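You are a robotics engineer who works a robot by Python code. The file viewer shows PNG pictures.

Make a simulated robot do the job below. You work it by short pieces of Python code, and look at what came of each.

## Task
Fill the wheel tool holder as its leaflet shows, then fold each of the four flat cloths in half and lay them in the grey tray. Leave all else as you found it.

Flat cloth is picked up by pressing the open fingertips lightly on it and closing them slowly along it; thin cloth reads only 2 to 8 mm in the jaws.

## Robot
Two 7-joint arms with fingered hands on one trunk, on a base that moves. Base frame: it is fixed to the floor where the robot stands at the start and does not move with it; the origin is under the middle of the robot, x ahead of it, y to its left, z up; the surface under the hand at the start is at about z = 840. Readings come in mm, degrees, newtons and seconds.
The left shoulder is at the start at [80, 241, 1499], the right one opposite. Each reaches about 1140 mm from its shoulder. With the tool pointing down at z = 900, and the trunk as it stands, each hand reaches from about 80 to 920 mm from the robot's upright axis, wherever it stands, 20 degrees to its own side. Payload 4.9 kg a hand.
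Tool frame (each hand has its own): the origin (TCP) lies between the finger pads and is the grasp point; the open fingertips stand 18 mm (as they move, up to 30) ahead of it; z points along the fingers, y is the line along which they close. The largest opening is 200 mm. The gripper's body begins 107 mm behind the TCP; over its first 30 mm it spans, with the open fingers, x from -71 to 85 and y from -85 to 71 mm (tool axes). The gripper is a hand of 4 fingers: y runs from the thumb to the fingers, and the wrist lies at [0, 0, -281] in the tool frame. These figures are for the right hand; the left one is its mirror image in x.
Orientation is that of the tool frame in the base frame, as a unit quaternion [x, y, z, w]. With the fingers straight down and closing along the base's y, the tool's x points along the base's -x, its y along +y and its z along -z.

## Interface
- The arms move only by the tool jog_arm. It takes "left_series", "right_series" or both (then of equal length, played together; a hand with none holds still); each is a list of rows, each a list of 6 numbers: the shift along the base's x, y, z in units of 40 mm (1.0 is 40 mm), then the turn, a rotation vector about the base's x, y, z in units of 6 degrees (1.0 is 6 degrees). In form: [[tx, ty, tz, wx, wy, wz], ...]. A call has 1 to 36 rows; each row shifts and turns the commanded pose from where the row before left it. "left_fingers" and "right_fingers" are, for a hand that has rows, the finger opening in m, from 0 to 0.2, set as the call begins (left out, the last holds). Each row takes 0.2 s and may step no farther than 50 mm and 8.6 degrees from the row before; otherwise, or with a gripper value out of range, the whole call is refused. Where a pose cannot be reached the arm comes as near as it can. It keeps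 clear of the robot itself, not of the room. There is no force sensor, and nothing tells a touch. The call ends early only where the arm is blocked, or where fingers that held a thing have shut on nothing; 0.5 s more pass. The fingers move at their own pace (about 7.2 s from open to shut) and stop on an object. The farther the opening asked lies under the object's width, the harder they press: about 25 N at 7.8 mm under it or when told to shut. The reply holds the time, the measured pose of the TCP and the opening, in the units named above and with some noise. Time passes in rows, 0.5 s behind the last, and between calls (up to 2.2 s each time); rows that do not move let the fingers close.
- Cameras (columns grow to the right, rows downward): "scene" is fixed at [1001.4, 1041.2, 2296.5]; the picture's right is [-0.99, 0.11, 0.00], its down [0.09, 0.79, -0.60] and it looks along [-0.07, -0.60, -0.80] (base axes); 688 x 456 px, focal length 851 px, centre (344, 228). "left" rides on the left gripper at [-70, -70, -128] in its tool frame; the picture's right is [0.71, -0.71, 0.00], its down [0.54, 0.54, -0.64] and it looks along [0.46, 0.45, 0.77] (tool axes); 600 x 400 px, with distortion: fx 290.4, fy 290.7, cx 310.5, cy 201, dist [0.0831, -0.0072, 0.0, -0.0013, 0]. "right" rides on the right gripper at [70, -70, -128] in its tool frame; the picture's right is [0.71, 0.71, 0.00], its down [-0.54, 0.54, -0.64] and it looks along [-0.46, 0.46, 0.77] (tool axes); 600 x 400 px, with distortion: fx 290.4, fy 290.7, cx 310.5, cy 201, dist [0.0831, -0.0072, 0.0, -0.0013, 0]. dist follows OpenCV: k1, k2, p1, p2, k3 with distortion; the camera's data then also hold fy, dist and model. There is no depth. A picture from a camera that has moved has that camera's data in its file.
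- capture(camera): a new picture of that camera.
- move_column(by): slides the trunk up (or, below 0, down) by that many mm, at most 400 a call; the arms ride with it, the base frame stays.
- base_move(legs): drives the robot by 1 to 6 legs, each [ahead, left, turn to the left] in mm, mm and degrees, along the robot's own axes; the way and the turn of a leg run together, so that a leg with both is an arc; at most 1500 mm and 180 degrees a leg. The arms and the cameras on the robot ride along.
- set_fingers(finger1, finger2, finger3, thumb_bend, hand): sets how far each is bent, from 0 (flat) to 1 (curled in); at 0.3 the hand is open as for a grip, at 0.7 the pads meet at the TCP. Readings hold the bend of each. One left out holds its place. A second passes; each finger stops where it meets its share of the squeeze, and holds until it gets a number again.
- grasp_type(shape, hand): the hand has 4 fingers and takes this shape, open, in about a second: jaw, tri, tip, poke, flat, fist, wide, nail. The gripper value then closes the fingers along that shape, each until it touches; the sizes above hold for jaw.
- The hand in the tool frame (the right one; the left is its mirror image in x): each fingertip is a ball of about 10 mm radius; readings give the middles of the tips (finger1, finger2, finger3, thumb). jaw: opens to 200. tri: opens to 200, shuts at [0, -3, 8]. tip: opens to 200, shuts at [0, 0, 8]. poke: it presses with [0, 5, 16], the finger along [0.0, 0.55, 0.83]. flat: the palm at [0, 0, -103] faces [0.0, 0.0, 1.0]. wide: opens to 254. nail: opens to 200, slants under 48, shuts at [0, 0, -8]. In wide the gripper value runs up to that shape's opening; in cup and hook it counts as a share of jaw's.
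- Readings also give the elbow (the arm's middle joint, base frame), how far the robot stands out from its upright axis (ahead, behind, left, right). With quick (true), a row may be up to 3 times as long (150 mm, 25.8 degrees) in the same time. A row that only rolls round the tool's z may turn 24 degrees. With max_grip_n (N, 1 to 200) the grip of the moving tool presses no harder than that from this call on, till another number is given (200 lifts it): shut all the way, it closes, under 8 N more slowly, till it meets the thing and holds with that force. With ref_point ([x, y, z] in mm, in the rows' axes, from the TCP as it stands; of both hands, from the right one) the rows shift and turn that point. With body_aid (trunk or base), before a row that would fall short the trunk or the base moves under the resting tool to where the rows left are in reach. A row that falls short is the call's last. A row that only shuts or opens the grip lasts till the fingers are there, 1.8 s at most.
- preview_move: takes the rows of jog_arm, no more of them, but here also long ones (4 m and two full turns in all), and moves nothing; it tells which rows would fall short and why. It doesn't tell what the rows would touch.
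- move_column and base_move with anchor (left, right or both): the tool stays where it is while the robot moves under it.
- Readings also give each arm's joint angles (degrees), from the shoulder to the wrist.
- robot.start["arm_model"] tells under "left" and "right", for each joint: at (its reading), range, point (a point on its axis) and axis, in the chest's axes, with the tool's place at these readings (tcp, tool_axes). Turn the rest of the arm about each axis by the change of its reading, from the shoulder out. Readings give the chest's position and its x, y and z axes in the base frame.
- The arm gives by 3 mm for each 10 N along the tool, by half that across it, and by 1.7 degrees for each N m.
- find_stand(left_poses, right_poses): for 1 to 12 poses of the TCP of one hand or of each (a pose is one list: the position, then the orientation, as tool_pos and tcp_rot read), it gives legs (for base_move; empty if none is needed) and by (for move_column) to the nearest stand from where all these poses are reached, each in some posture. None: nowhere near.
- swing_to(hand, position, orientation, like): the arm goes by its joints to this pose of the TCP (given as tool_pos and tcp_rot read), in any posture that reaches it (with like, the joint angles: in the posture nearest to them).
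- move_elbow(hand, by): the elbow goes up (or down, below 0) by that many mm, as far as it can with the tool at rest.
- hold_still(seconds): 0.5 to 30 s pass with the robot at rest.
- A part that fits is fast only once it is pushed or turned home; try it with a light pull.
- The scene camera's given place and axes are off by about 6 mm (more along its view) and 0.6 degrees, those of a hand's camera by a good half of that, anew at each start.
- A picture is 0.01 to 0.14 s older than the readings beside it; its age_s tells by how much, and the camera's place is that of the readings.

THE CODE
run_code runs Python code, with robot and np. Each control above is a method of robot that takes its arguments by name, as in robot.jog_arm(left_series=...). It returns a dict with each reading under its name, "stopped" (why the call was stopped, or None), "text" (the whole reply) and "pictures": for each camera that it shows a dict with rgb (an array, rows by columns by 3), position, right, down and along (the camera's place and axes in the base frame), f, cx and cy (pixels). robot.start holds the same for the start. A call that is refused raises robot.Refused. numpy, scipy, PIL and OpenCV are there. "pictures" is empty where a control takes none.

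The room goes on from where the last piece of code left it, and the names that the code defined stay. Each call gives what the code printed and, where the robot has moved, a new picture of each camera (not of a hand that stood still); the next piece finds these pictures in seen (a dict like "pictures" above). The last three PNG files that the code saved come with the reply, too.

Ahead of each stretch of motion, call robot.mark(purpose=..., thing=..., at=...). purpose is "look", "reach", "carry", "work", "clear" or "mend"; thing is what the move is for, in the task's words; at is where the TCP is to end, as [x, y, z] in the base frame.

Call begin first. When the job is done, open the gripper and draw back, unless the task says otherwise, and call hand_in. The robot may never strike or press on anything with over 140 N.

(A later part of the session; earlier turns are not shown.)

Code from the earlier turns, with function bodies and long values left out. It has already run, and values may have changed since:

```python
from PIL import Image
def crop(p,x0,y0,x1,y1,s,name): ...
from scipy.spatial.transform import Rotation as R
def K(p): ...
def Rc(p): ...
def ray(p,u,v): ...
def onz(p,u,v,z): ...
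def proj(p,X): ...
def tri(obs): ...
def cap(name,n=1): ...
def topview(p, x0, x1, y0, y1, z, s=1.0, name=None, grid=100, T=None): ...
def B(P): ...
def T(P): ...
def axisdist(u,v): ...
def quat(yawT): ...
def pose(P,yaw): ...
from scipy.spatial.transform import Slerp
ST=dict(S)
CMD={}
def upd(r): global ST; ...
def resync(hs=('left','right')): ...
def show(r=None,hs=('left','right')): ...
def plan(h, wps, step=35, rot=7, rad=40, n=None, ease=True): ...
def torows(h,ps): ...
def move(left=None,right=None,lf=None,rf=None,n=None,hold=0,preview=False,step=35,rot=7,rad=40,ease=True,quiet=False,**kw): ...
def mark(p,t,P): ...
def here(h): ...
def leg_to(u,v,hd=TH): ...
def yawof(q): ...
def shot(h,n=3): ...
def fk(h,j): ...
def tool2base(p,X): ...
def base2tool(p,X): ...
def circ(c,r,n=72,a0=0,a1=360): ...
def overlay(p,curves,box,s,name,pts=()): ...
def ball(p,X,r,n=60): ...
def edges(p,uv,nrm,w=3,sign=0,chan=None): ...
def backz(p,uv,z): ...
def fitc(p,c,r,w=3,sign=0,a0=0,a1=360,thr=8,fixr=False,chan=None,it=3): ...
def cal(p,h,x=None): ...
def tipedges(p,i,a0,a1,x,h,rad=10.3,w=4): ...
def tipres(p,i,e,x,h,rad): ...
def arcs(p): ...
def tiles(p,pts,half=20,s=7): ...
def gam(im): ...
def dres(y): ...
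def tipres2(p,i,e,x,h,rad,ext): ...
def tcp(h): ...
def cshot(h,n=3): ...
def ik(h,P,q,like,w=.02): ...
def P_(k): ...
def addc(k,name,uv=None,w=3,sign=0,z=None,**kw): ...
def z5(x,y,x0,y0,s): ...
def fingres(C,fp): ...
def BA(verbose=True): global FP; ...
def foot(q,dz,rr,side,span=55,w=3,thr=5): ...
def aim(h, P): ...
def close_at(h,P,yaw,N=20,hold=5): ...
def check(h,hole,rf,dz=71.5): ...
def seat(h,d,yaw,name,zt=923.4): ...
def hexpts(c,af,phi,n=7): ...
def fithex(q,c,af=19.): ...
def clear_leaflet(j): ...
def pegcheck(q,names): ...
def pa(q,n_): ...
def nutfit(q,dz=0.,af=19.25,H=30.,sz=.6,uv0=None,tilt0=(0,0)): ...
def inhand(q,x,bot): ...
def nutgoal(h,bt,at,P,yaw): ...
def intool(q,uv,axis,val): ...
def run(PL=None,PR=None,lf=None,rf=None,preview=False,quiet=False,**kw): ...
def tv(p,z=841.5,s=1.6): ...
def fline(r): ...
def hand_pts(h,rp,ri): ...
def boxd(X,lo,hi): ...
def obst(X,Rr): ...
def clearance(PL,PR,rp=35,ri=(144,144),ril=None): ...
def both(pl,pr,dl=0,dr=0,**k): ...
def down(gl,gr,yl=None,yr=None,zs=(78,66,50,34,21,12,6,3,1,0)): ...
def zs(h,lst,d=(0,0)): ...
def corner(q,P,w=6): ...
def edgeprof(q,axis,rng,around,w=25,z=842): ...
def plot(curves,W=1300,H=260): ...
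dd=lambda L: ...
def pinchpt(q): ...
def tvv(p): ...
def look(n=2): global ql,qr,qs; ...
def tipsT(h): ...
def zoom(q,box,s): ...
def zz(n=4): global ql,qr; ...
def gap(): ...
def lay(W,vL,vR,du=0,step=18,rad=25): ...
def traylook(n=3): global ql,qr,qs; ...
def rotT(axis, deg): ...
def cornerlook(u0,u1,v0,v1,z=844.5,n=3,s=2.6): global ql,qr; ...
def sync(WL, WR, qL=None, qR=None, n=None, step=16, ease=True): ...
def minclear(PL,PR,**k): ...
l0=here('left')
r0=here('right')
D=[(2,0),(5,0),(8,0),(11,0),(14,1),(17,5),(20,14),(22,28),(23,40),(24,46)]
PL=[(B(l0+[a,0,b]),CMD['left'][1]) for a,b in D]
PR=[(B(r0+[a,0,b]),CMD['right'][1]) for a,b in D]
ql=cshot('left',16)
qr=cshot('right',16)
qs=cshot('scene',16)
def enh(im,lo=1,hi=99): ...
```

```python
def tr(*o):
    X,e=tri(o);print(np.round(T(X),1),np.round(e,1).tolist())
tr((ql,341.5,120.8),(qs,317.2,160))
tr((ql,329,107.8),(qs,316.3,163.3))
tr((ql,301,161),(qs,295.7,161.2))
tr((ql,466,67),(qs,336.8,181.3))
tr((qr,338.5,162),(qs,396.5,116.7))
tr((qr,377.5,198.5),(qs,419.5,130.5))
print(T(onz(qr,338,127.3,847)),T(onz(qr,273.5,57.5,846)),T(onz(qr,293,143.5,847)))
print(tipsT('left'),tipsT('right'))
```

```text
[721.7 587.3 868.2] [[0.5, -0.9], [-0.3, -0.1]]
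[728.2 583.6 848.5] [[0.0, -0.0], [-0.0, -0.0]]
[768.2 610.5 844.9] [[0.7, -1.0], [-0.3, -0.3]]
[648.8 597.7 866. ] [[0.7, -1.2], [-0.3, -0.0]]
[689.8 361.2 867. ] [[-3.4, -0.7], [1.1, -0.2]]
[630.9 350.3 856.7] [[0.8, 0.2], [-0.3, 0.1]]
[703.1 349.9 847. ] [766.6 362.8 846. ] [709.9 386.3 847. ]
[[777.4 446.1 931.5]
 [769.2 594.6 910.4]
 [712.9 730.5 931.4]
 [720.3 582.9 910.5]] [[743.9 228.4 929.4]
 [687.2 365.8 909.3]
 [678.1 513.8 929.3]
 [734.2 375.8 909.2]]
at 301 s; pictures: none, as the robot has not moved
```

```python
gl=np.array([724.5,578.5,868]);gr=np.array([680.5,366.5,863.3])
PL,PR=both([(gl+[0,0,32],-77),(gl+[0,0,3],None)],[(gr+[0,0,36],99),(gr+[0,0,4],None)],step=13,rad=12)
PL+=[(B(gl+[0,0,z]),PL[-1][1]) for z in(1,0)];PR+=[(B(gr+[0,0,z]),PR[-1][1]) for z in(1,0)]
if minclear(PL,PR,rp=25,ri=(146,146),ril=(146,146))>=5:
    mark('mend','orange cloth',gl)
    r=run(PL,PR);print(tipsT('left')[[1,3]],tipsT('right')[[1,3]]);zz()
```

```text
{'l_tray': (41, 9), 'l_leaflet': (34, 9), 'r_tray': (13, 9), 'hands': (31, 3)}
t 303.5 stopped None
left T [724.7 578.5 868.2] cmd [724.5 578.5 868. ] yaw/tilt [-77.1   0.1] open 30.6 elbow [ 442.  798. 1365.] j [63.9, 75.6, -122.9, 98.7, 68.0, -61.1, 57.8]
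   tips [[-146.1, -0.1, -13.2], [0.5, 25.1, 7.9], [145.5, 0.7, -13.1], [0.0, -25.1, 7.8]] [0.0, 0.64, 0.0, 0.64]
right T [679.9 366.5 863.9] cmd [680.5 366.5 863.3] yaw/tilt [99.1  0.1] open 31.1 elbow [ 634.2   -6.9 1329. ] j [-1.1, 69.8, -112.6, 80.9, 71.6, -65.8, -99.1]
   tips [[146.2, 0.2, -11.8], [-0.6, 24.3, 7.6], [-146.7, -0.3, -13.1], [0.3, -23.8, 7.7]] [0.0, 0.64, 0.0, 0.64]
[[749.  584.6 860.3]
 [700.2 572.9 860.4]] [[655.8 363.2 856.3]
 [703.4 370.  856.2]]
at 303 s; pictures: scene, right, left, z.png
```

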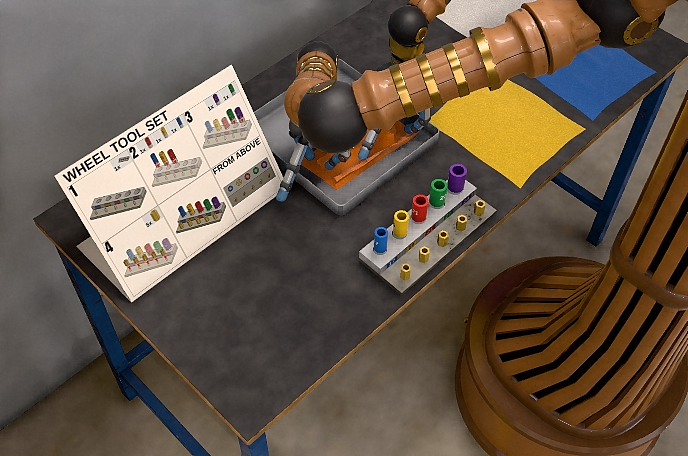

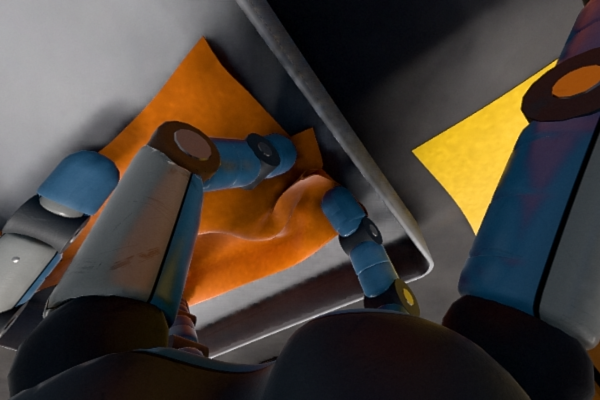

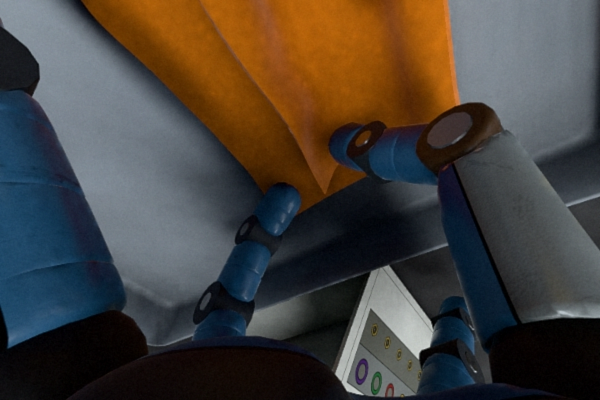

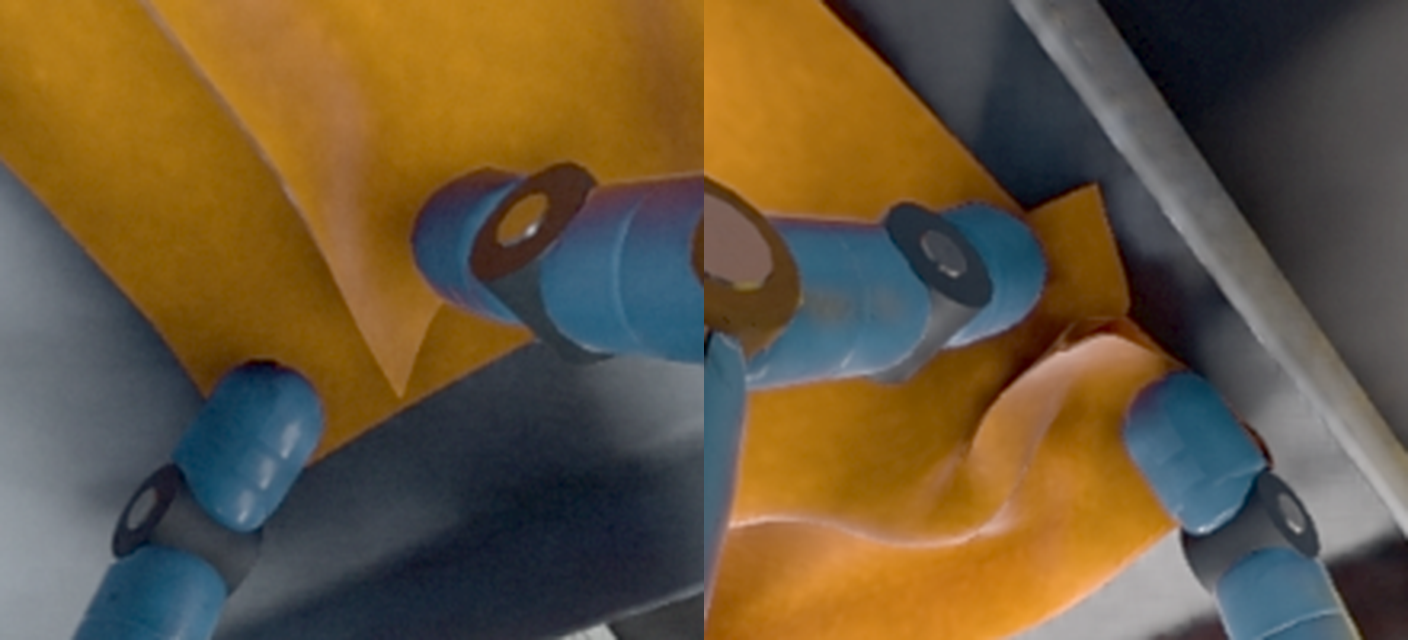

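```python
for b in(.685,.76):
    r=upd(robot.set_fingers(finger1=0,finger3=0,finger2=b,thumb_bend=b,hand='left'))
print(gap())
l0=here('left');r0=here('right');d=np.array([np.cos(np.radians(9)),np.sin(np.radians(9)),0])
n=10;sl=Slerp([0,1],R.concatenate([quat(-77),quat(-72)]))
a=np.arange(1,n+1)/n
PL=[(B(l0+np.array([36,12,0])*t+[0,0,10*np.sin(min(1,t*2.5)*np.pi/2)]),sl(t)) for t in a]
PR=[(B(r0+d*27*t+[0,0,-.7]),CMD['right'][1]) for t in a]
c=minclear(PL,PR,rp=30,ri=(146,146),ril=(146,146));minclear(PL[-1:],PR[-1:],rp=52,ri=(146,146),ril=(146,146))
if c>=5 and gap()[0]>15.5:
    r=run(PL,PR,rf=84);print(gap(),tipsT('right')[[1,3]]);traylook();zz()
```

```text
[17.5, 50.4]
{'l_tray': (28, 9), 'l_leaflet': (19, 9), 'r_tray': (12, 0), 'hands': (37, 0)}
{'l_tray': (23, 0), 'l_leaflet': (19, 0), 'r_tray': (14, 0), 'hands': (37, 0)}
t 308.5 stopped None
left T [760.5 590.6 878.2] cmd [760.5 590.5 878. ] yaw/tilt [-72.1   0.1] open 136.4 elbow [ 456.5  790.6 1367. ] j [61.8, 75.8, -119.9, 93.7, 71.4, -62.1, 58.5]
   tips [[-149.5, -0.1, -16.8], [0.5, 11.1, 6.7], [153.6, 0.0, -21.1], [-0.4, -6.4, 6.0]] [0.0, 0.7, 0.0, 0.69]
right T [706.  370.7 862.6] cmd [707.2 370.7 862.6] yaw/tilt [99.1  0.3] open 57.3 elbow [ 633.2    1.5 1327. ] j [-2.1, 69.5, -111.1, 76.3, 73.1, -65.7, -103.2]
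   tips [[133.8, 0.1, -4.1], [0.0, 37.8, 7.1], [-136.1, -0.1, -5.0], [0.1, -33.9, 6.6]] [0.14, 0.59, 0.12, 0.6]
[17.5, 71.7] [[668.7 364.7 855.5]
 [739.5 376.  856. ]]
at 308 s; pictures: scene, right, left, s.png, t.png, z.png
```

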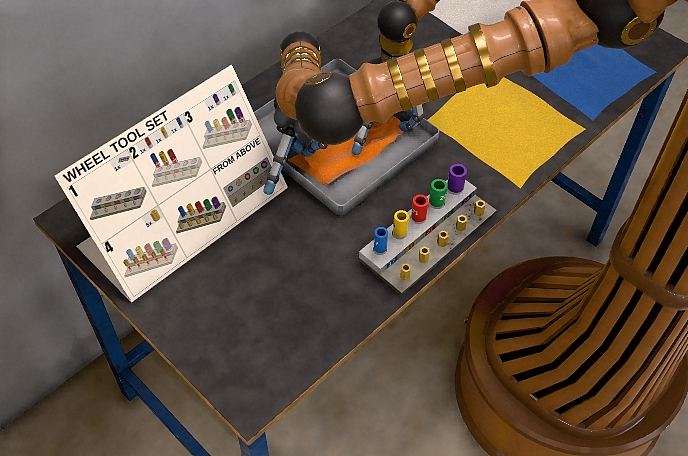

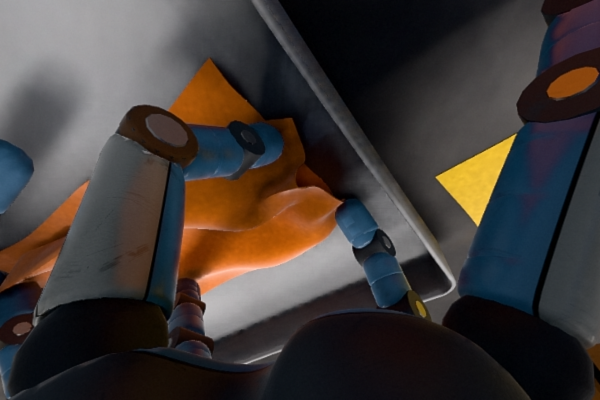

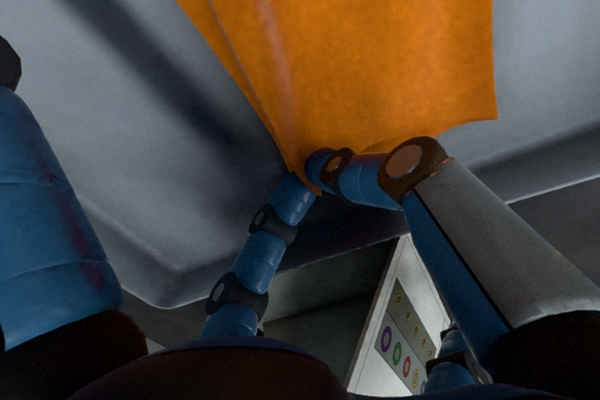

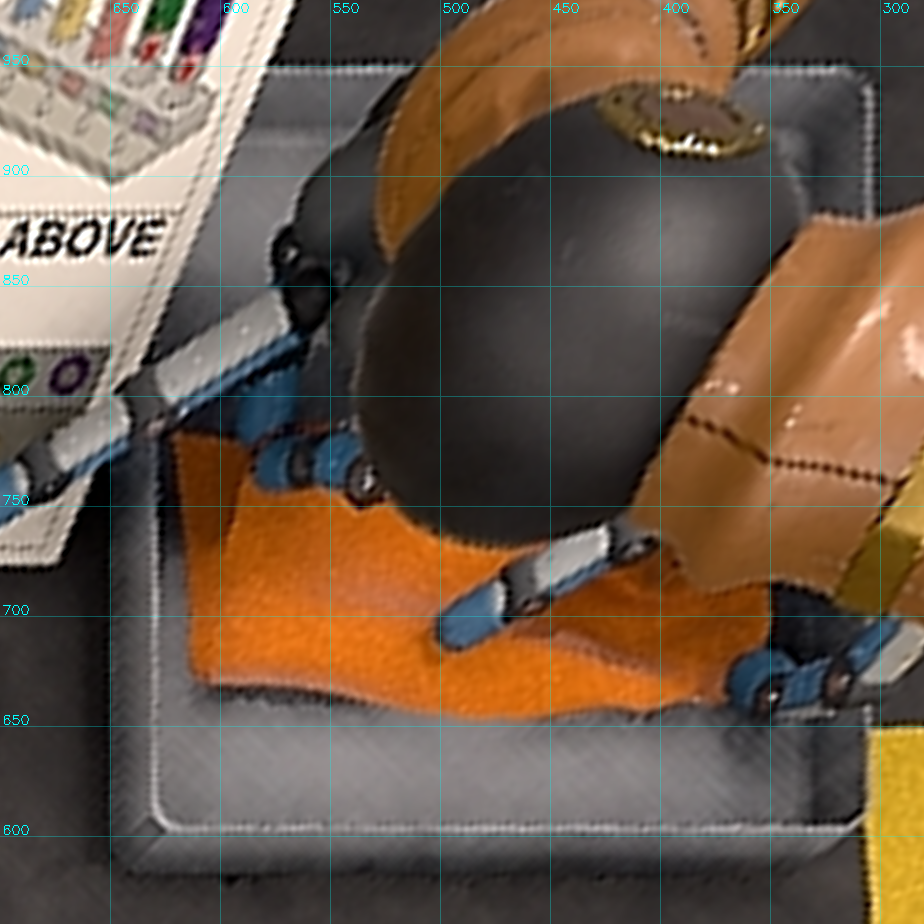

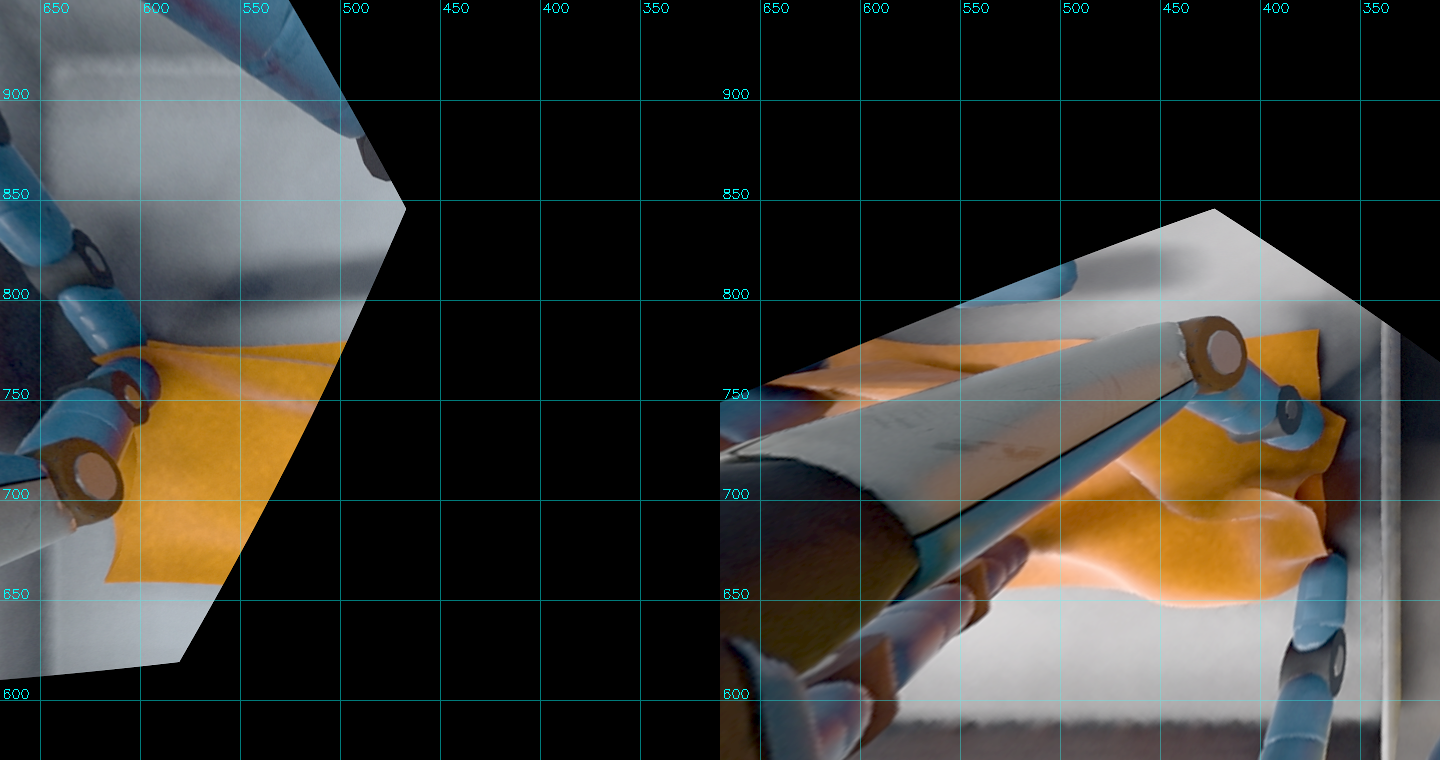

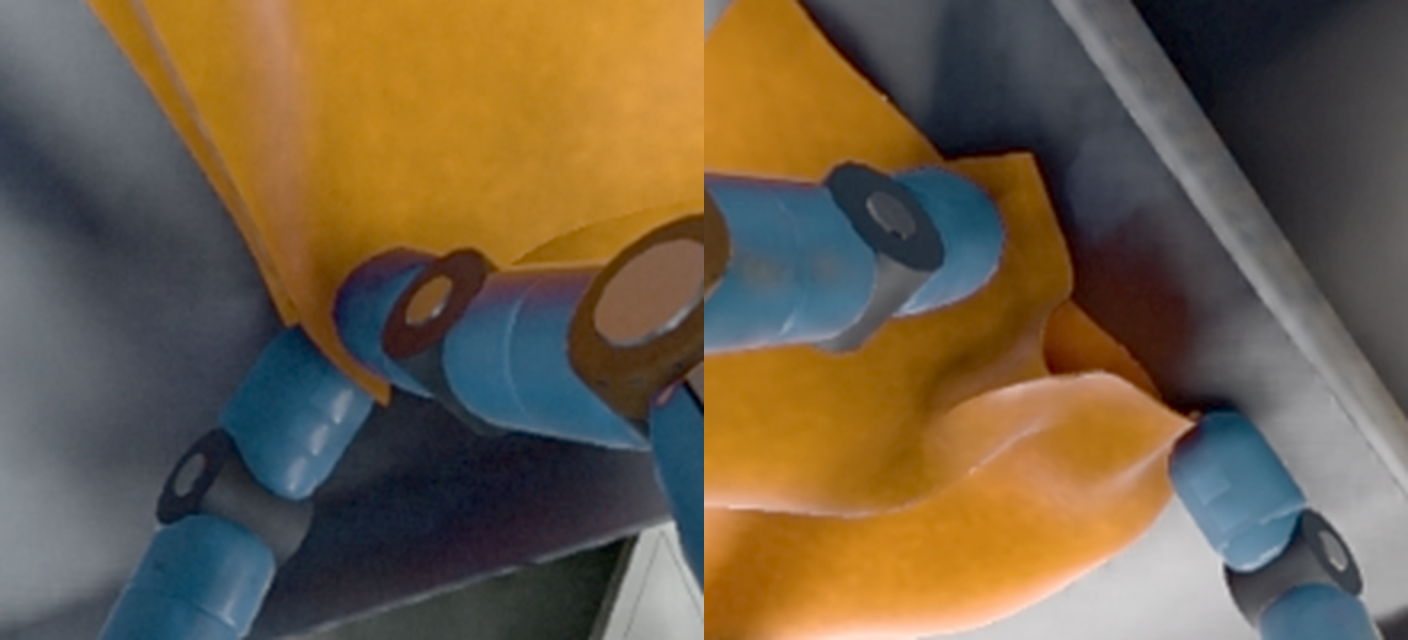

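```python
ims=[]
for b in(.56,.52,.48):
    kw=dict(finger1=0,finger3=0,finger2=.59) if b==.56 else {}
    r=upd(robot.set_fingers(thumb_bend=b,hand='right',**kw));print(b,gap(),T(ST['right_tool_pos']),tipsT('right')[[1,3]].tolist())
    qr=cshot('right',3);ims.append(zoom(qr,(150,20,390,280),2))
Image.fromarray(np.hstack(ims)).save('z.png');traylook()
```

```text
0.56 [17.5, 78.8] [706.3 371.1 863.4] [[669.6, 365.0, 856.2], [747.3, 378.0, 855.4]]
0.52 [17.5, 90.1] [706.2 371.1 863.3] [[670.4, 365.4, 856.5], [759.4, 379.6, 855.2]]
0.48 [17.5, 99.8] [706.1 371.  863.2] [[670.4, 365.3, 856.5], [768.8, 381.5, 855.5]]
at 312 s; pictures: scene, right, z.png, s.png, t.png
```

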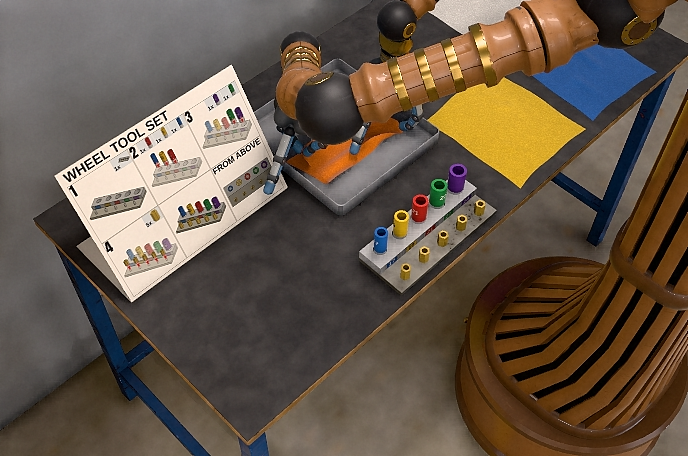

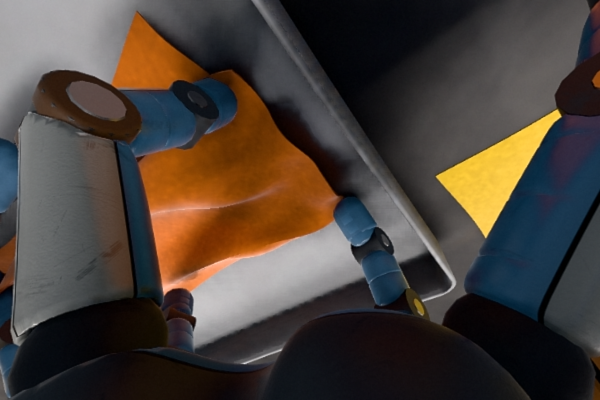

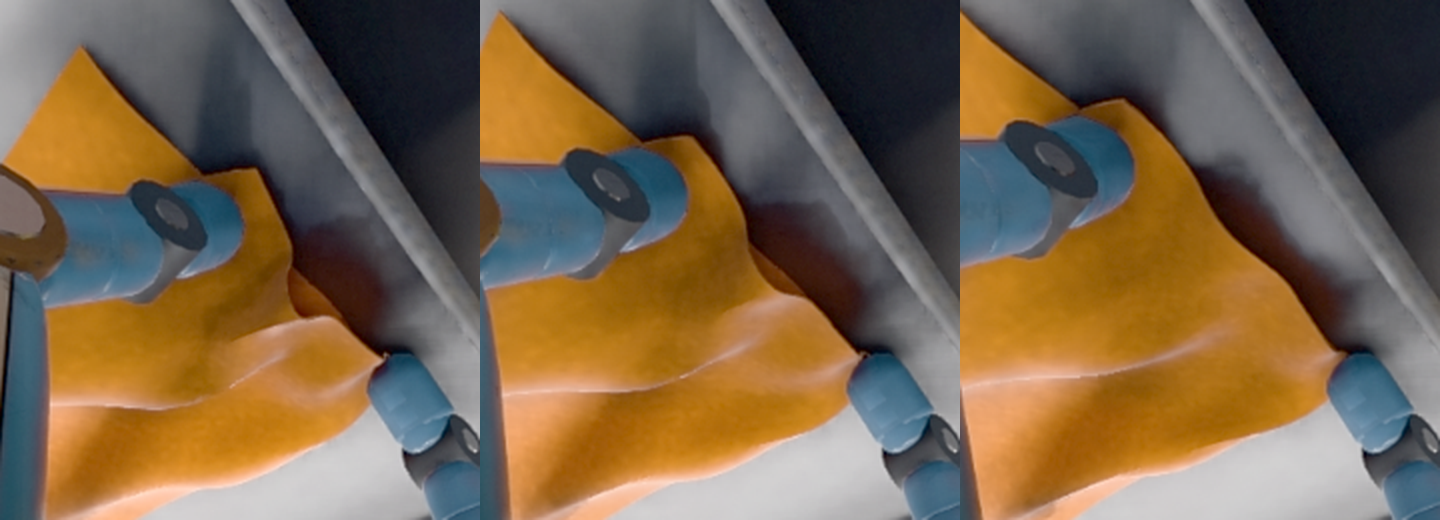

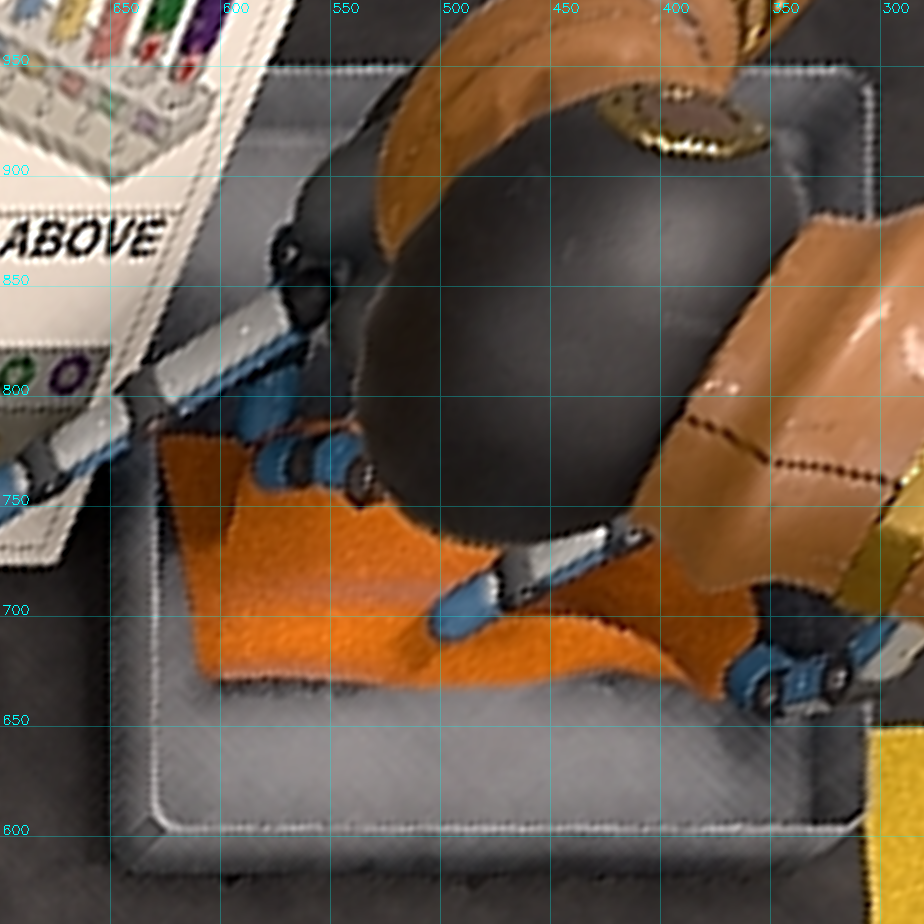

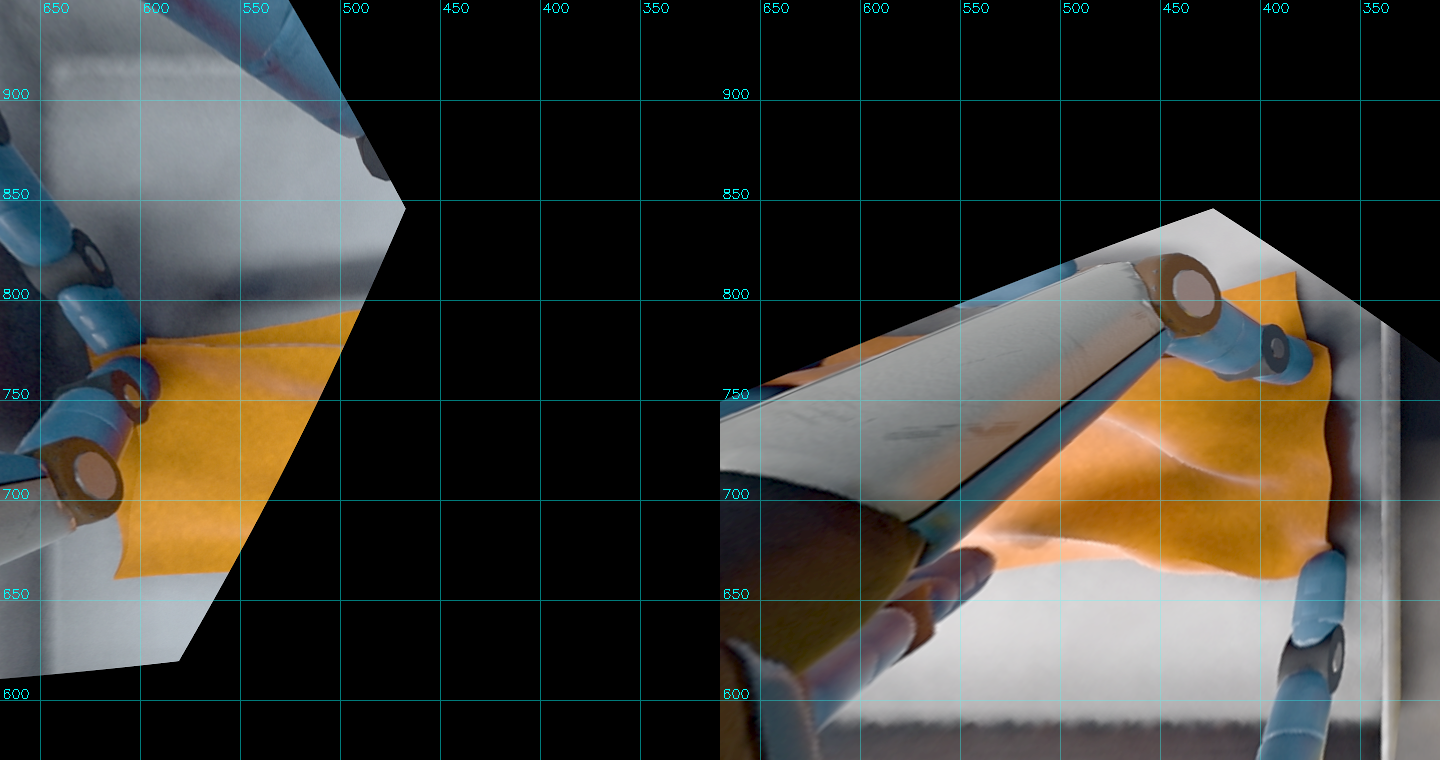

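```python
r0=here('right');g=np.array([705.8,374.5,862.4])
r=run(None,[(B(r0+[0,0,4]),quat(99)),(B(r0+[0,1,10]),quat(101)),(B(g+[0,0,14]),quat(105))],quiet=True)
r=upd(robot.set_fingers(thumb_bend=.35,hand='right'))
PR=[(B(g+[0,0,z]),quat(105)) for z in(13,10,6,3,1,0)]
r=run(None,PR);print(tipsT('right')[[1,3]]);traylook()
```

```text
t 315.3 stopped None
right T [704.8 374.6 863. ] cmd [705.8 374.5 862.4] yaw/tilt [105.    0.3] open 158.5 elbow [ 632.5    7.1 1330. ] j [-2.9, 69.9, -111.5, 75.6, 74.0, -65.4, -109.2]
   tips [[139.3, -0.5, -9.6], [0.3, 36.2, 7.6], [-139.9, 0.2, -10.1], [0.2, -102.1, 7.8]] [0.06, 0.59, 0.0, 0.36]
[[669.9 364.9 855.5]
 [803.5 400.7 854.9]]
at 315 s; pictures: scene, right, s.png, t.png
```

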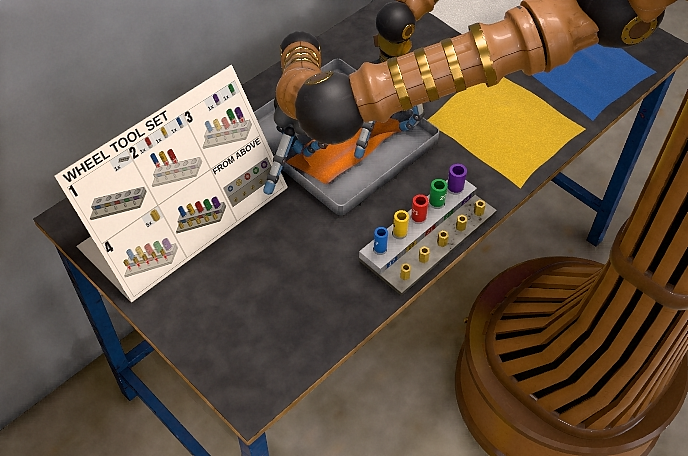

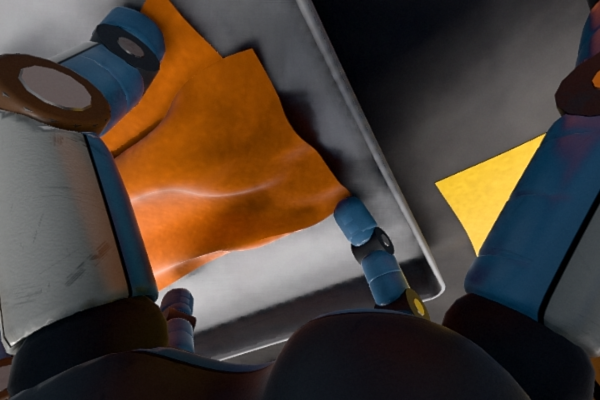

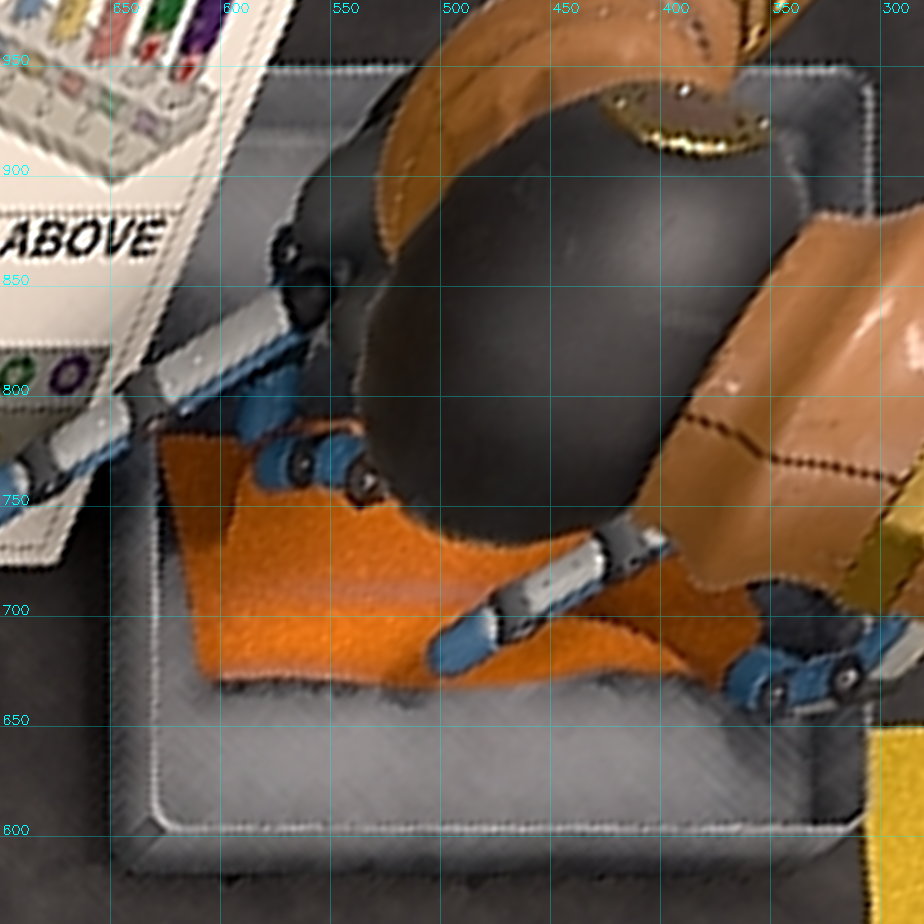

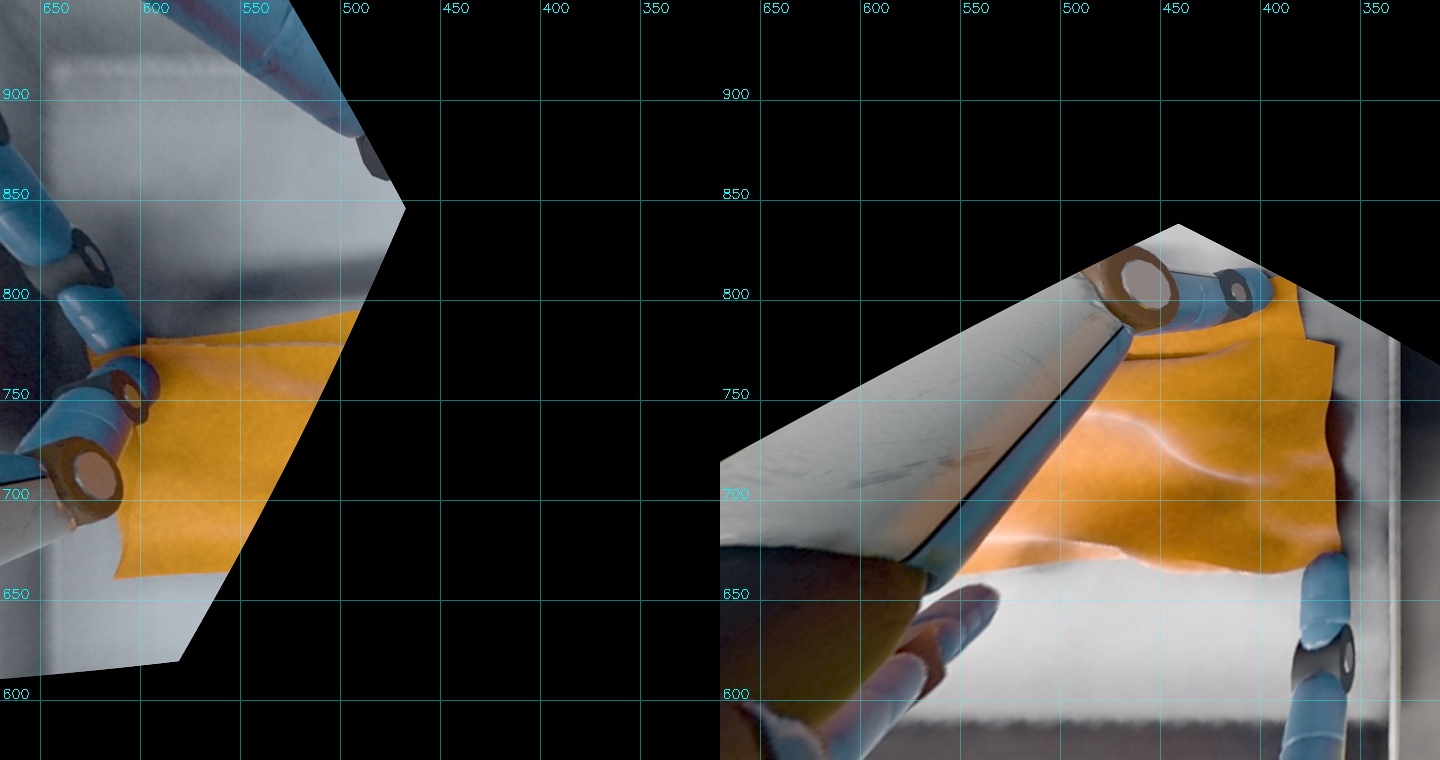

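```python
ims=[]
for b in(.395,.435):
    r=upd(robot.set_fingers(thumb_bend=b,hand='right'));print(b,gap(),T(ST['right_tool_pos']),tipsT('right')[[1,3]].tolist())
    qr=cshot('right',3);ims.append(gam(topview(qr,630,830,340,520,846,3.4,None,T=B,grid=25)))
Image.fromarray(np.hstack(ims)).save('z.png')
```

```text
0.395 [17.5, 124.4] [704.9 374.4 863. ] [[670.1, 364.7, 856.2], [790.4, 396.5, 854.5]]
0.435 [17.5, 113.9] [704.9 374.4 863. ] [[670.1, 364.7, 856.3], [780.0, 394.4, 854.8]]
at 317 s; pictures: scene, right, z.png
```

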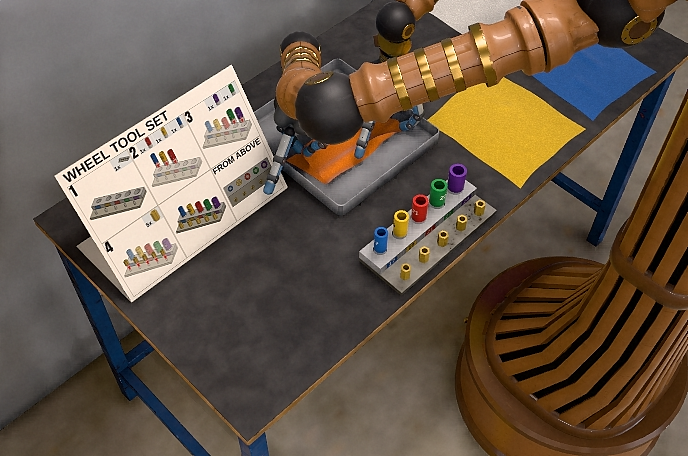

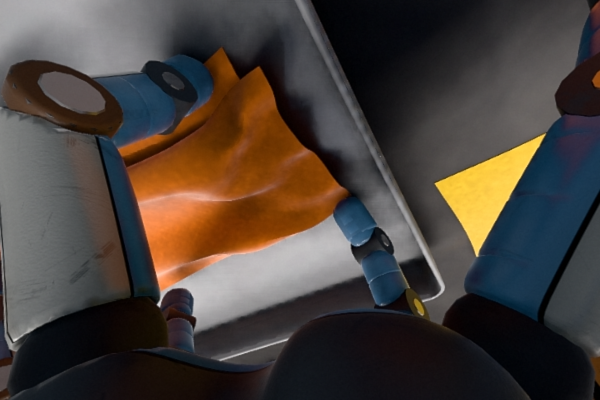

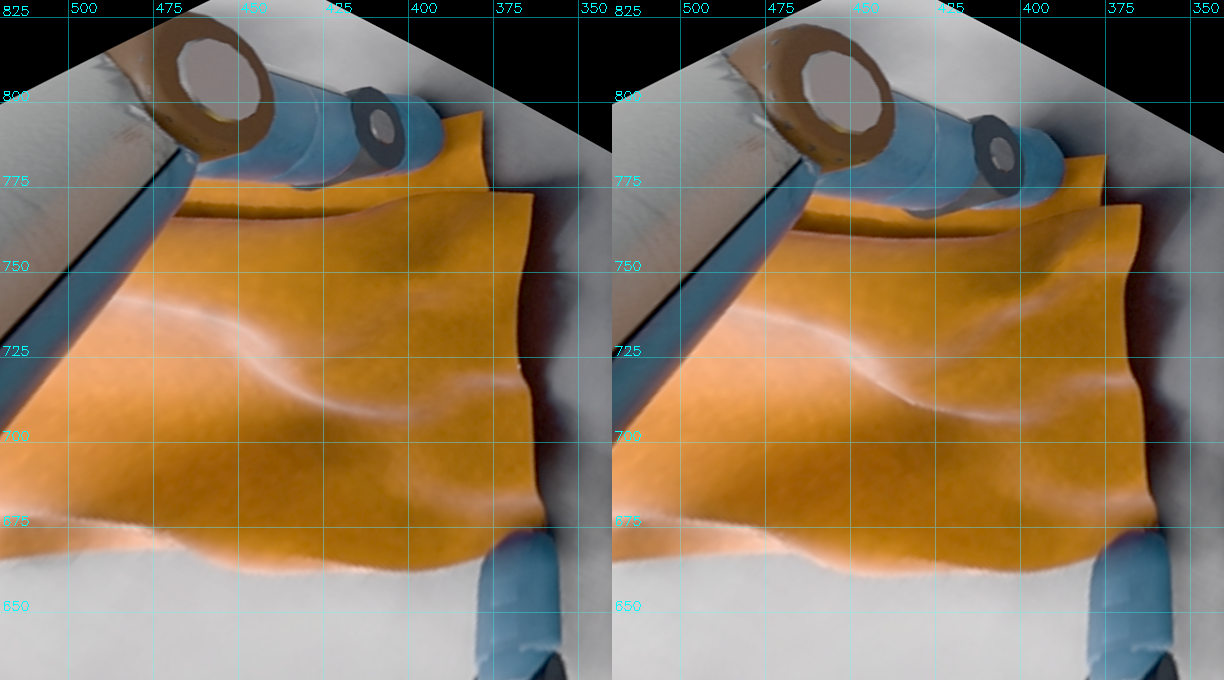

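```python
f2=np.array([670.9,365.0])
PR=[]
for y in(107,110,113.5,117,120.5,123,125):
    a=np.radians(y-90);PR.append((B(np.r_[f2+36.1*np.array([np.cos(a),np.sin(a)]),862.2]),quat(y)))
c=minclear([CMD['left']]*len(PR),PR,rp=36,ri=(140,140),ril=(150,150))
if c>=5:
    r=upd(robot.set_fingers(thumb_bend=.38,hand='right'));print(tipsT('right')[[1,3]].tolist())
    r=run(None,PR);print(tipsT('right')[[1,3]].tolist());traylook()
    Image.fromarray(gam(topview(qr,630,830,340,520,846,4,None,T=B,grid=25))).save('z.png')
```

```text
{'l_tray': (26, 0), 'l_leaflet': (19, 6), 'r_tray': (6, 6), 'hands': (30, 6)}
[[670.1, 364.7, 856.2], [791.2, 397.3, 854.8]]
t 319.7 stopped None
right T [699.2 385.6 862.4] cmd [700.5 385.7 862.2] yaw/tilt [124.9   0.3] open 152.3 elbow [ 634.5   19.5 1336. ] j [-4.7, 70.9, -112.7, 75.0, 75.7, -64.1, -128.3]
   tips [[139.3, -0.5, -9.6], [0.3, 36.1, 6.9], [-139.9, 0.2, -10.1], [-0.2, -91.8, 7.9]] [0.06, 0.6, 0.0, 0.39]
[[669.7, 364.6, 855.7], [774.3, 438.2, 854.0]]
at 320 s; pictures: scene, right, s.png, t.png, z.png
```

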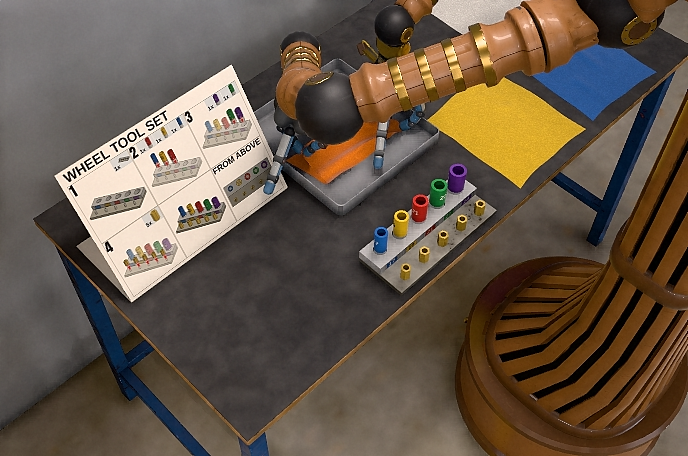

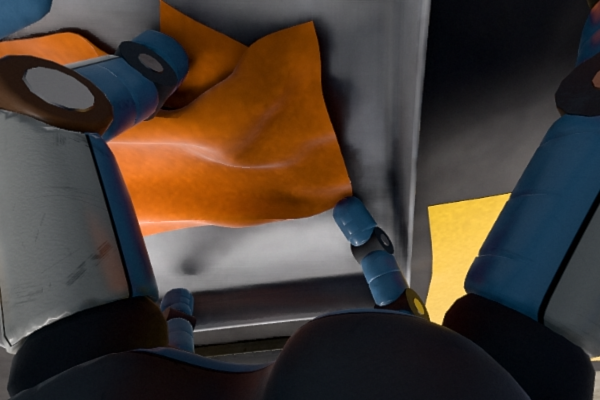

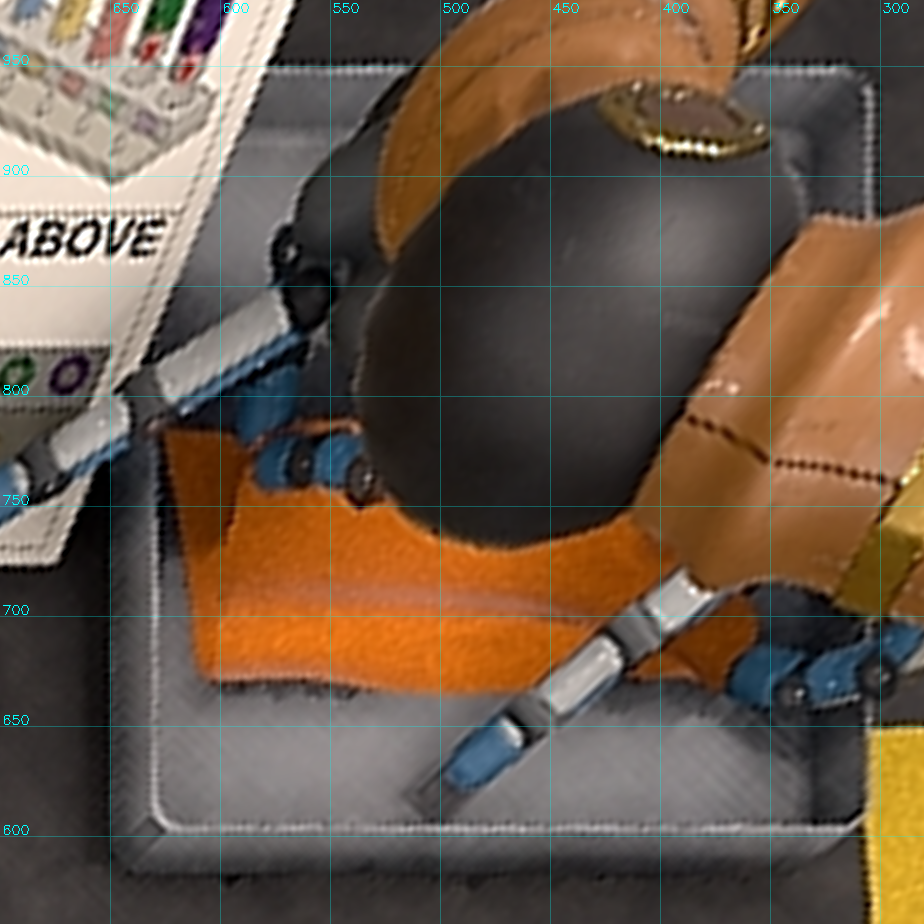

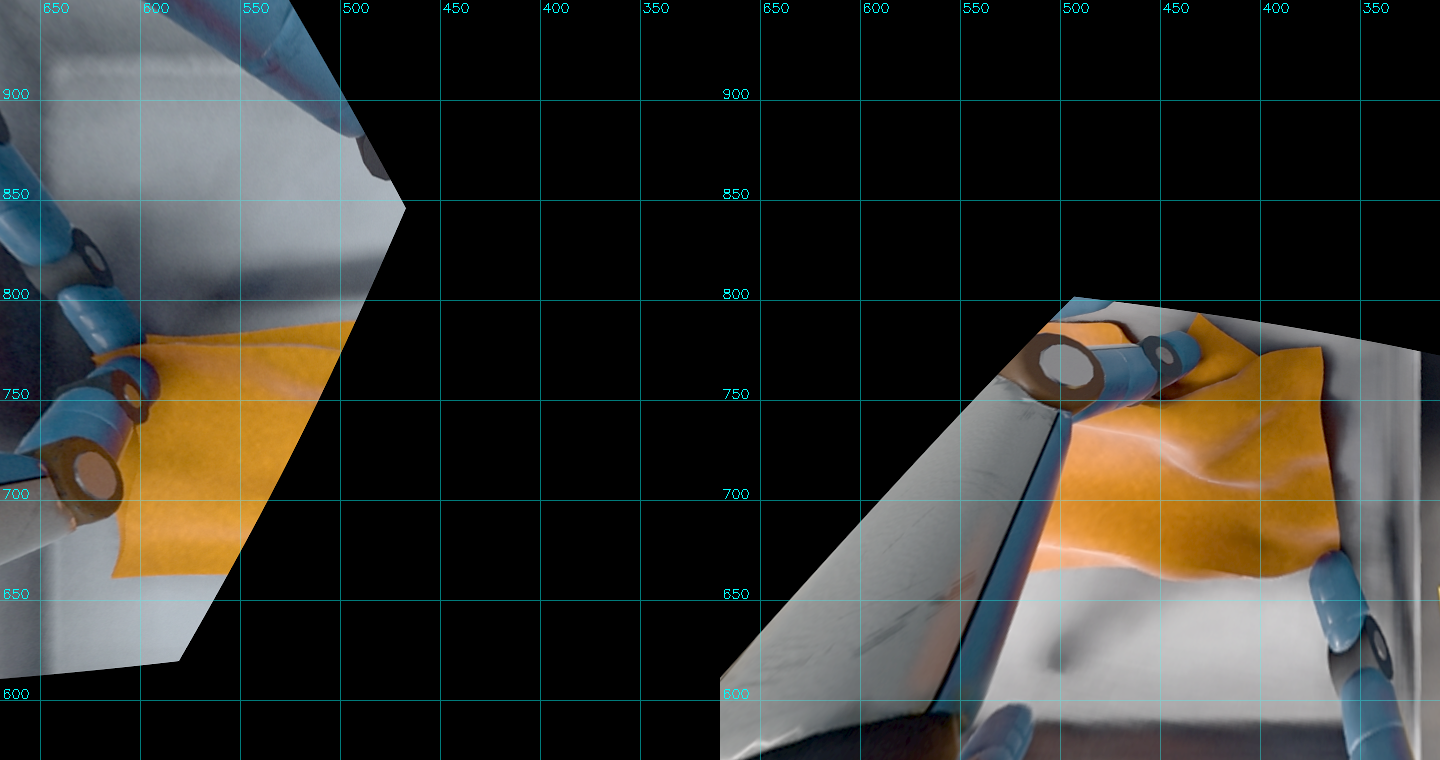

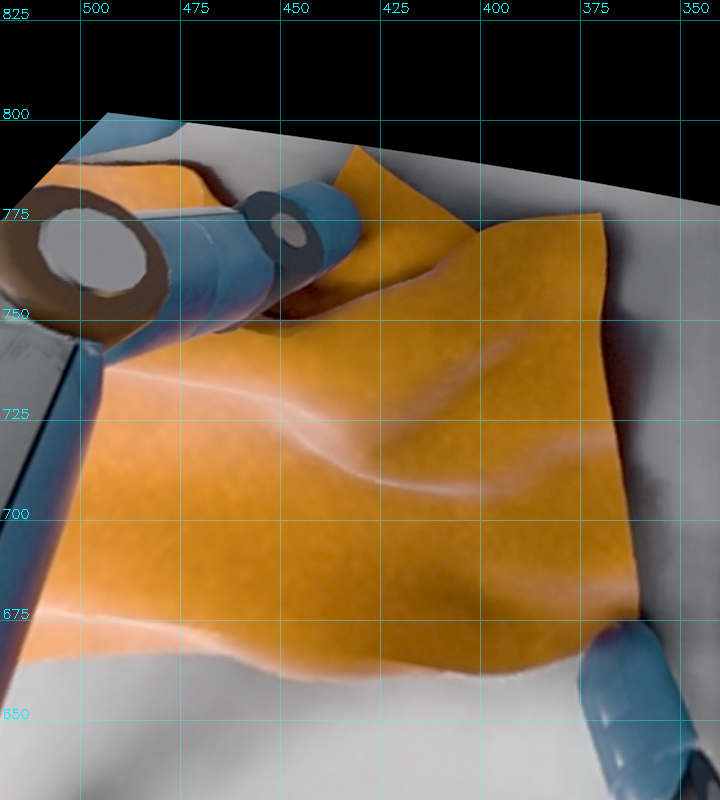

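```python
r=upd(robot.set_fingers(thumb_bend=.32,hand='right'));print(tipsT('right')[[1,3]].tolist())
qr=cshot('right',6)
Image.fromarray(gam(topview(qr,630,830,340,520,846,4,None,T=B,grid=25))).save('z.png')
Image.fromarray(enh(zoom(qr,(100,0,400,260),4))).save('a.png')
```

```text
[[669.8, 365.2, 855.8], [787.0, 447.8, 853.4]]
at 321 s; pictures: scene, right, z.png, a.png
```

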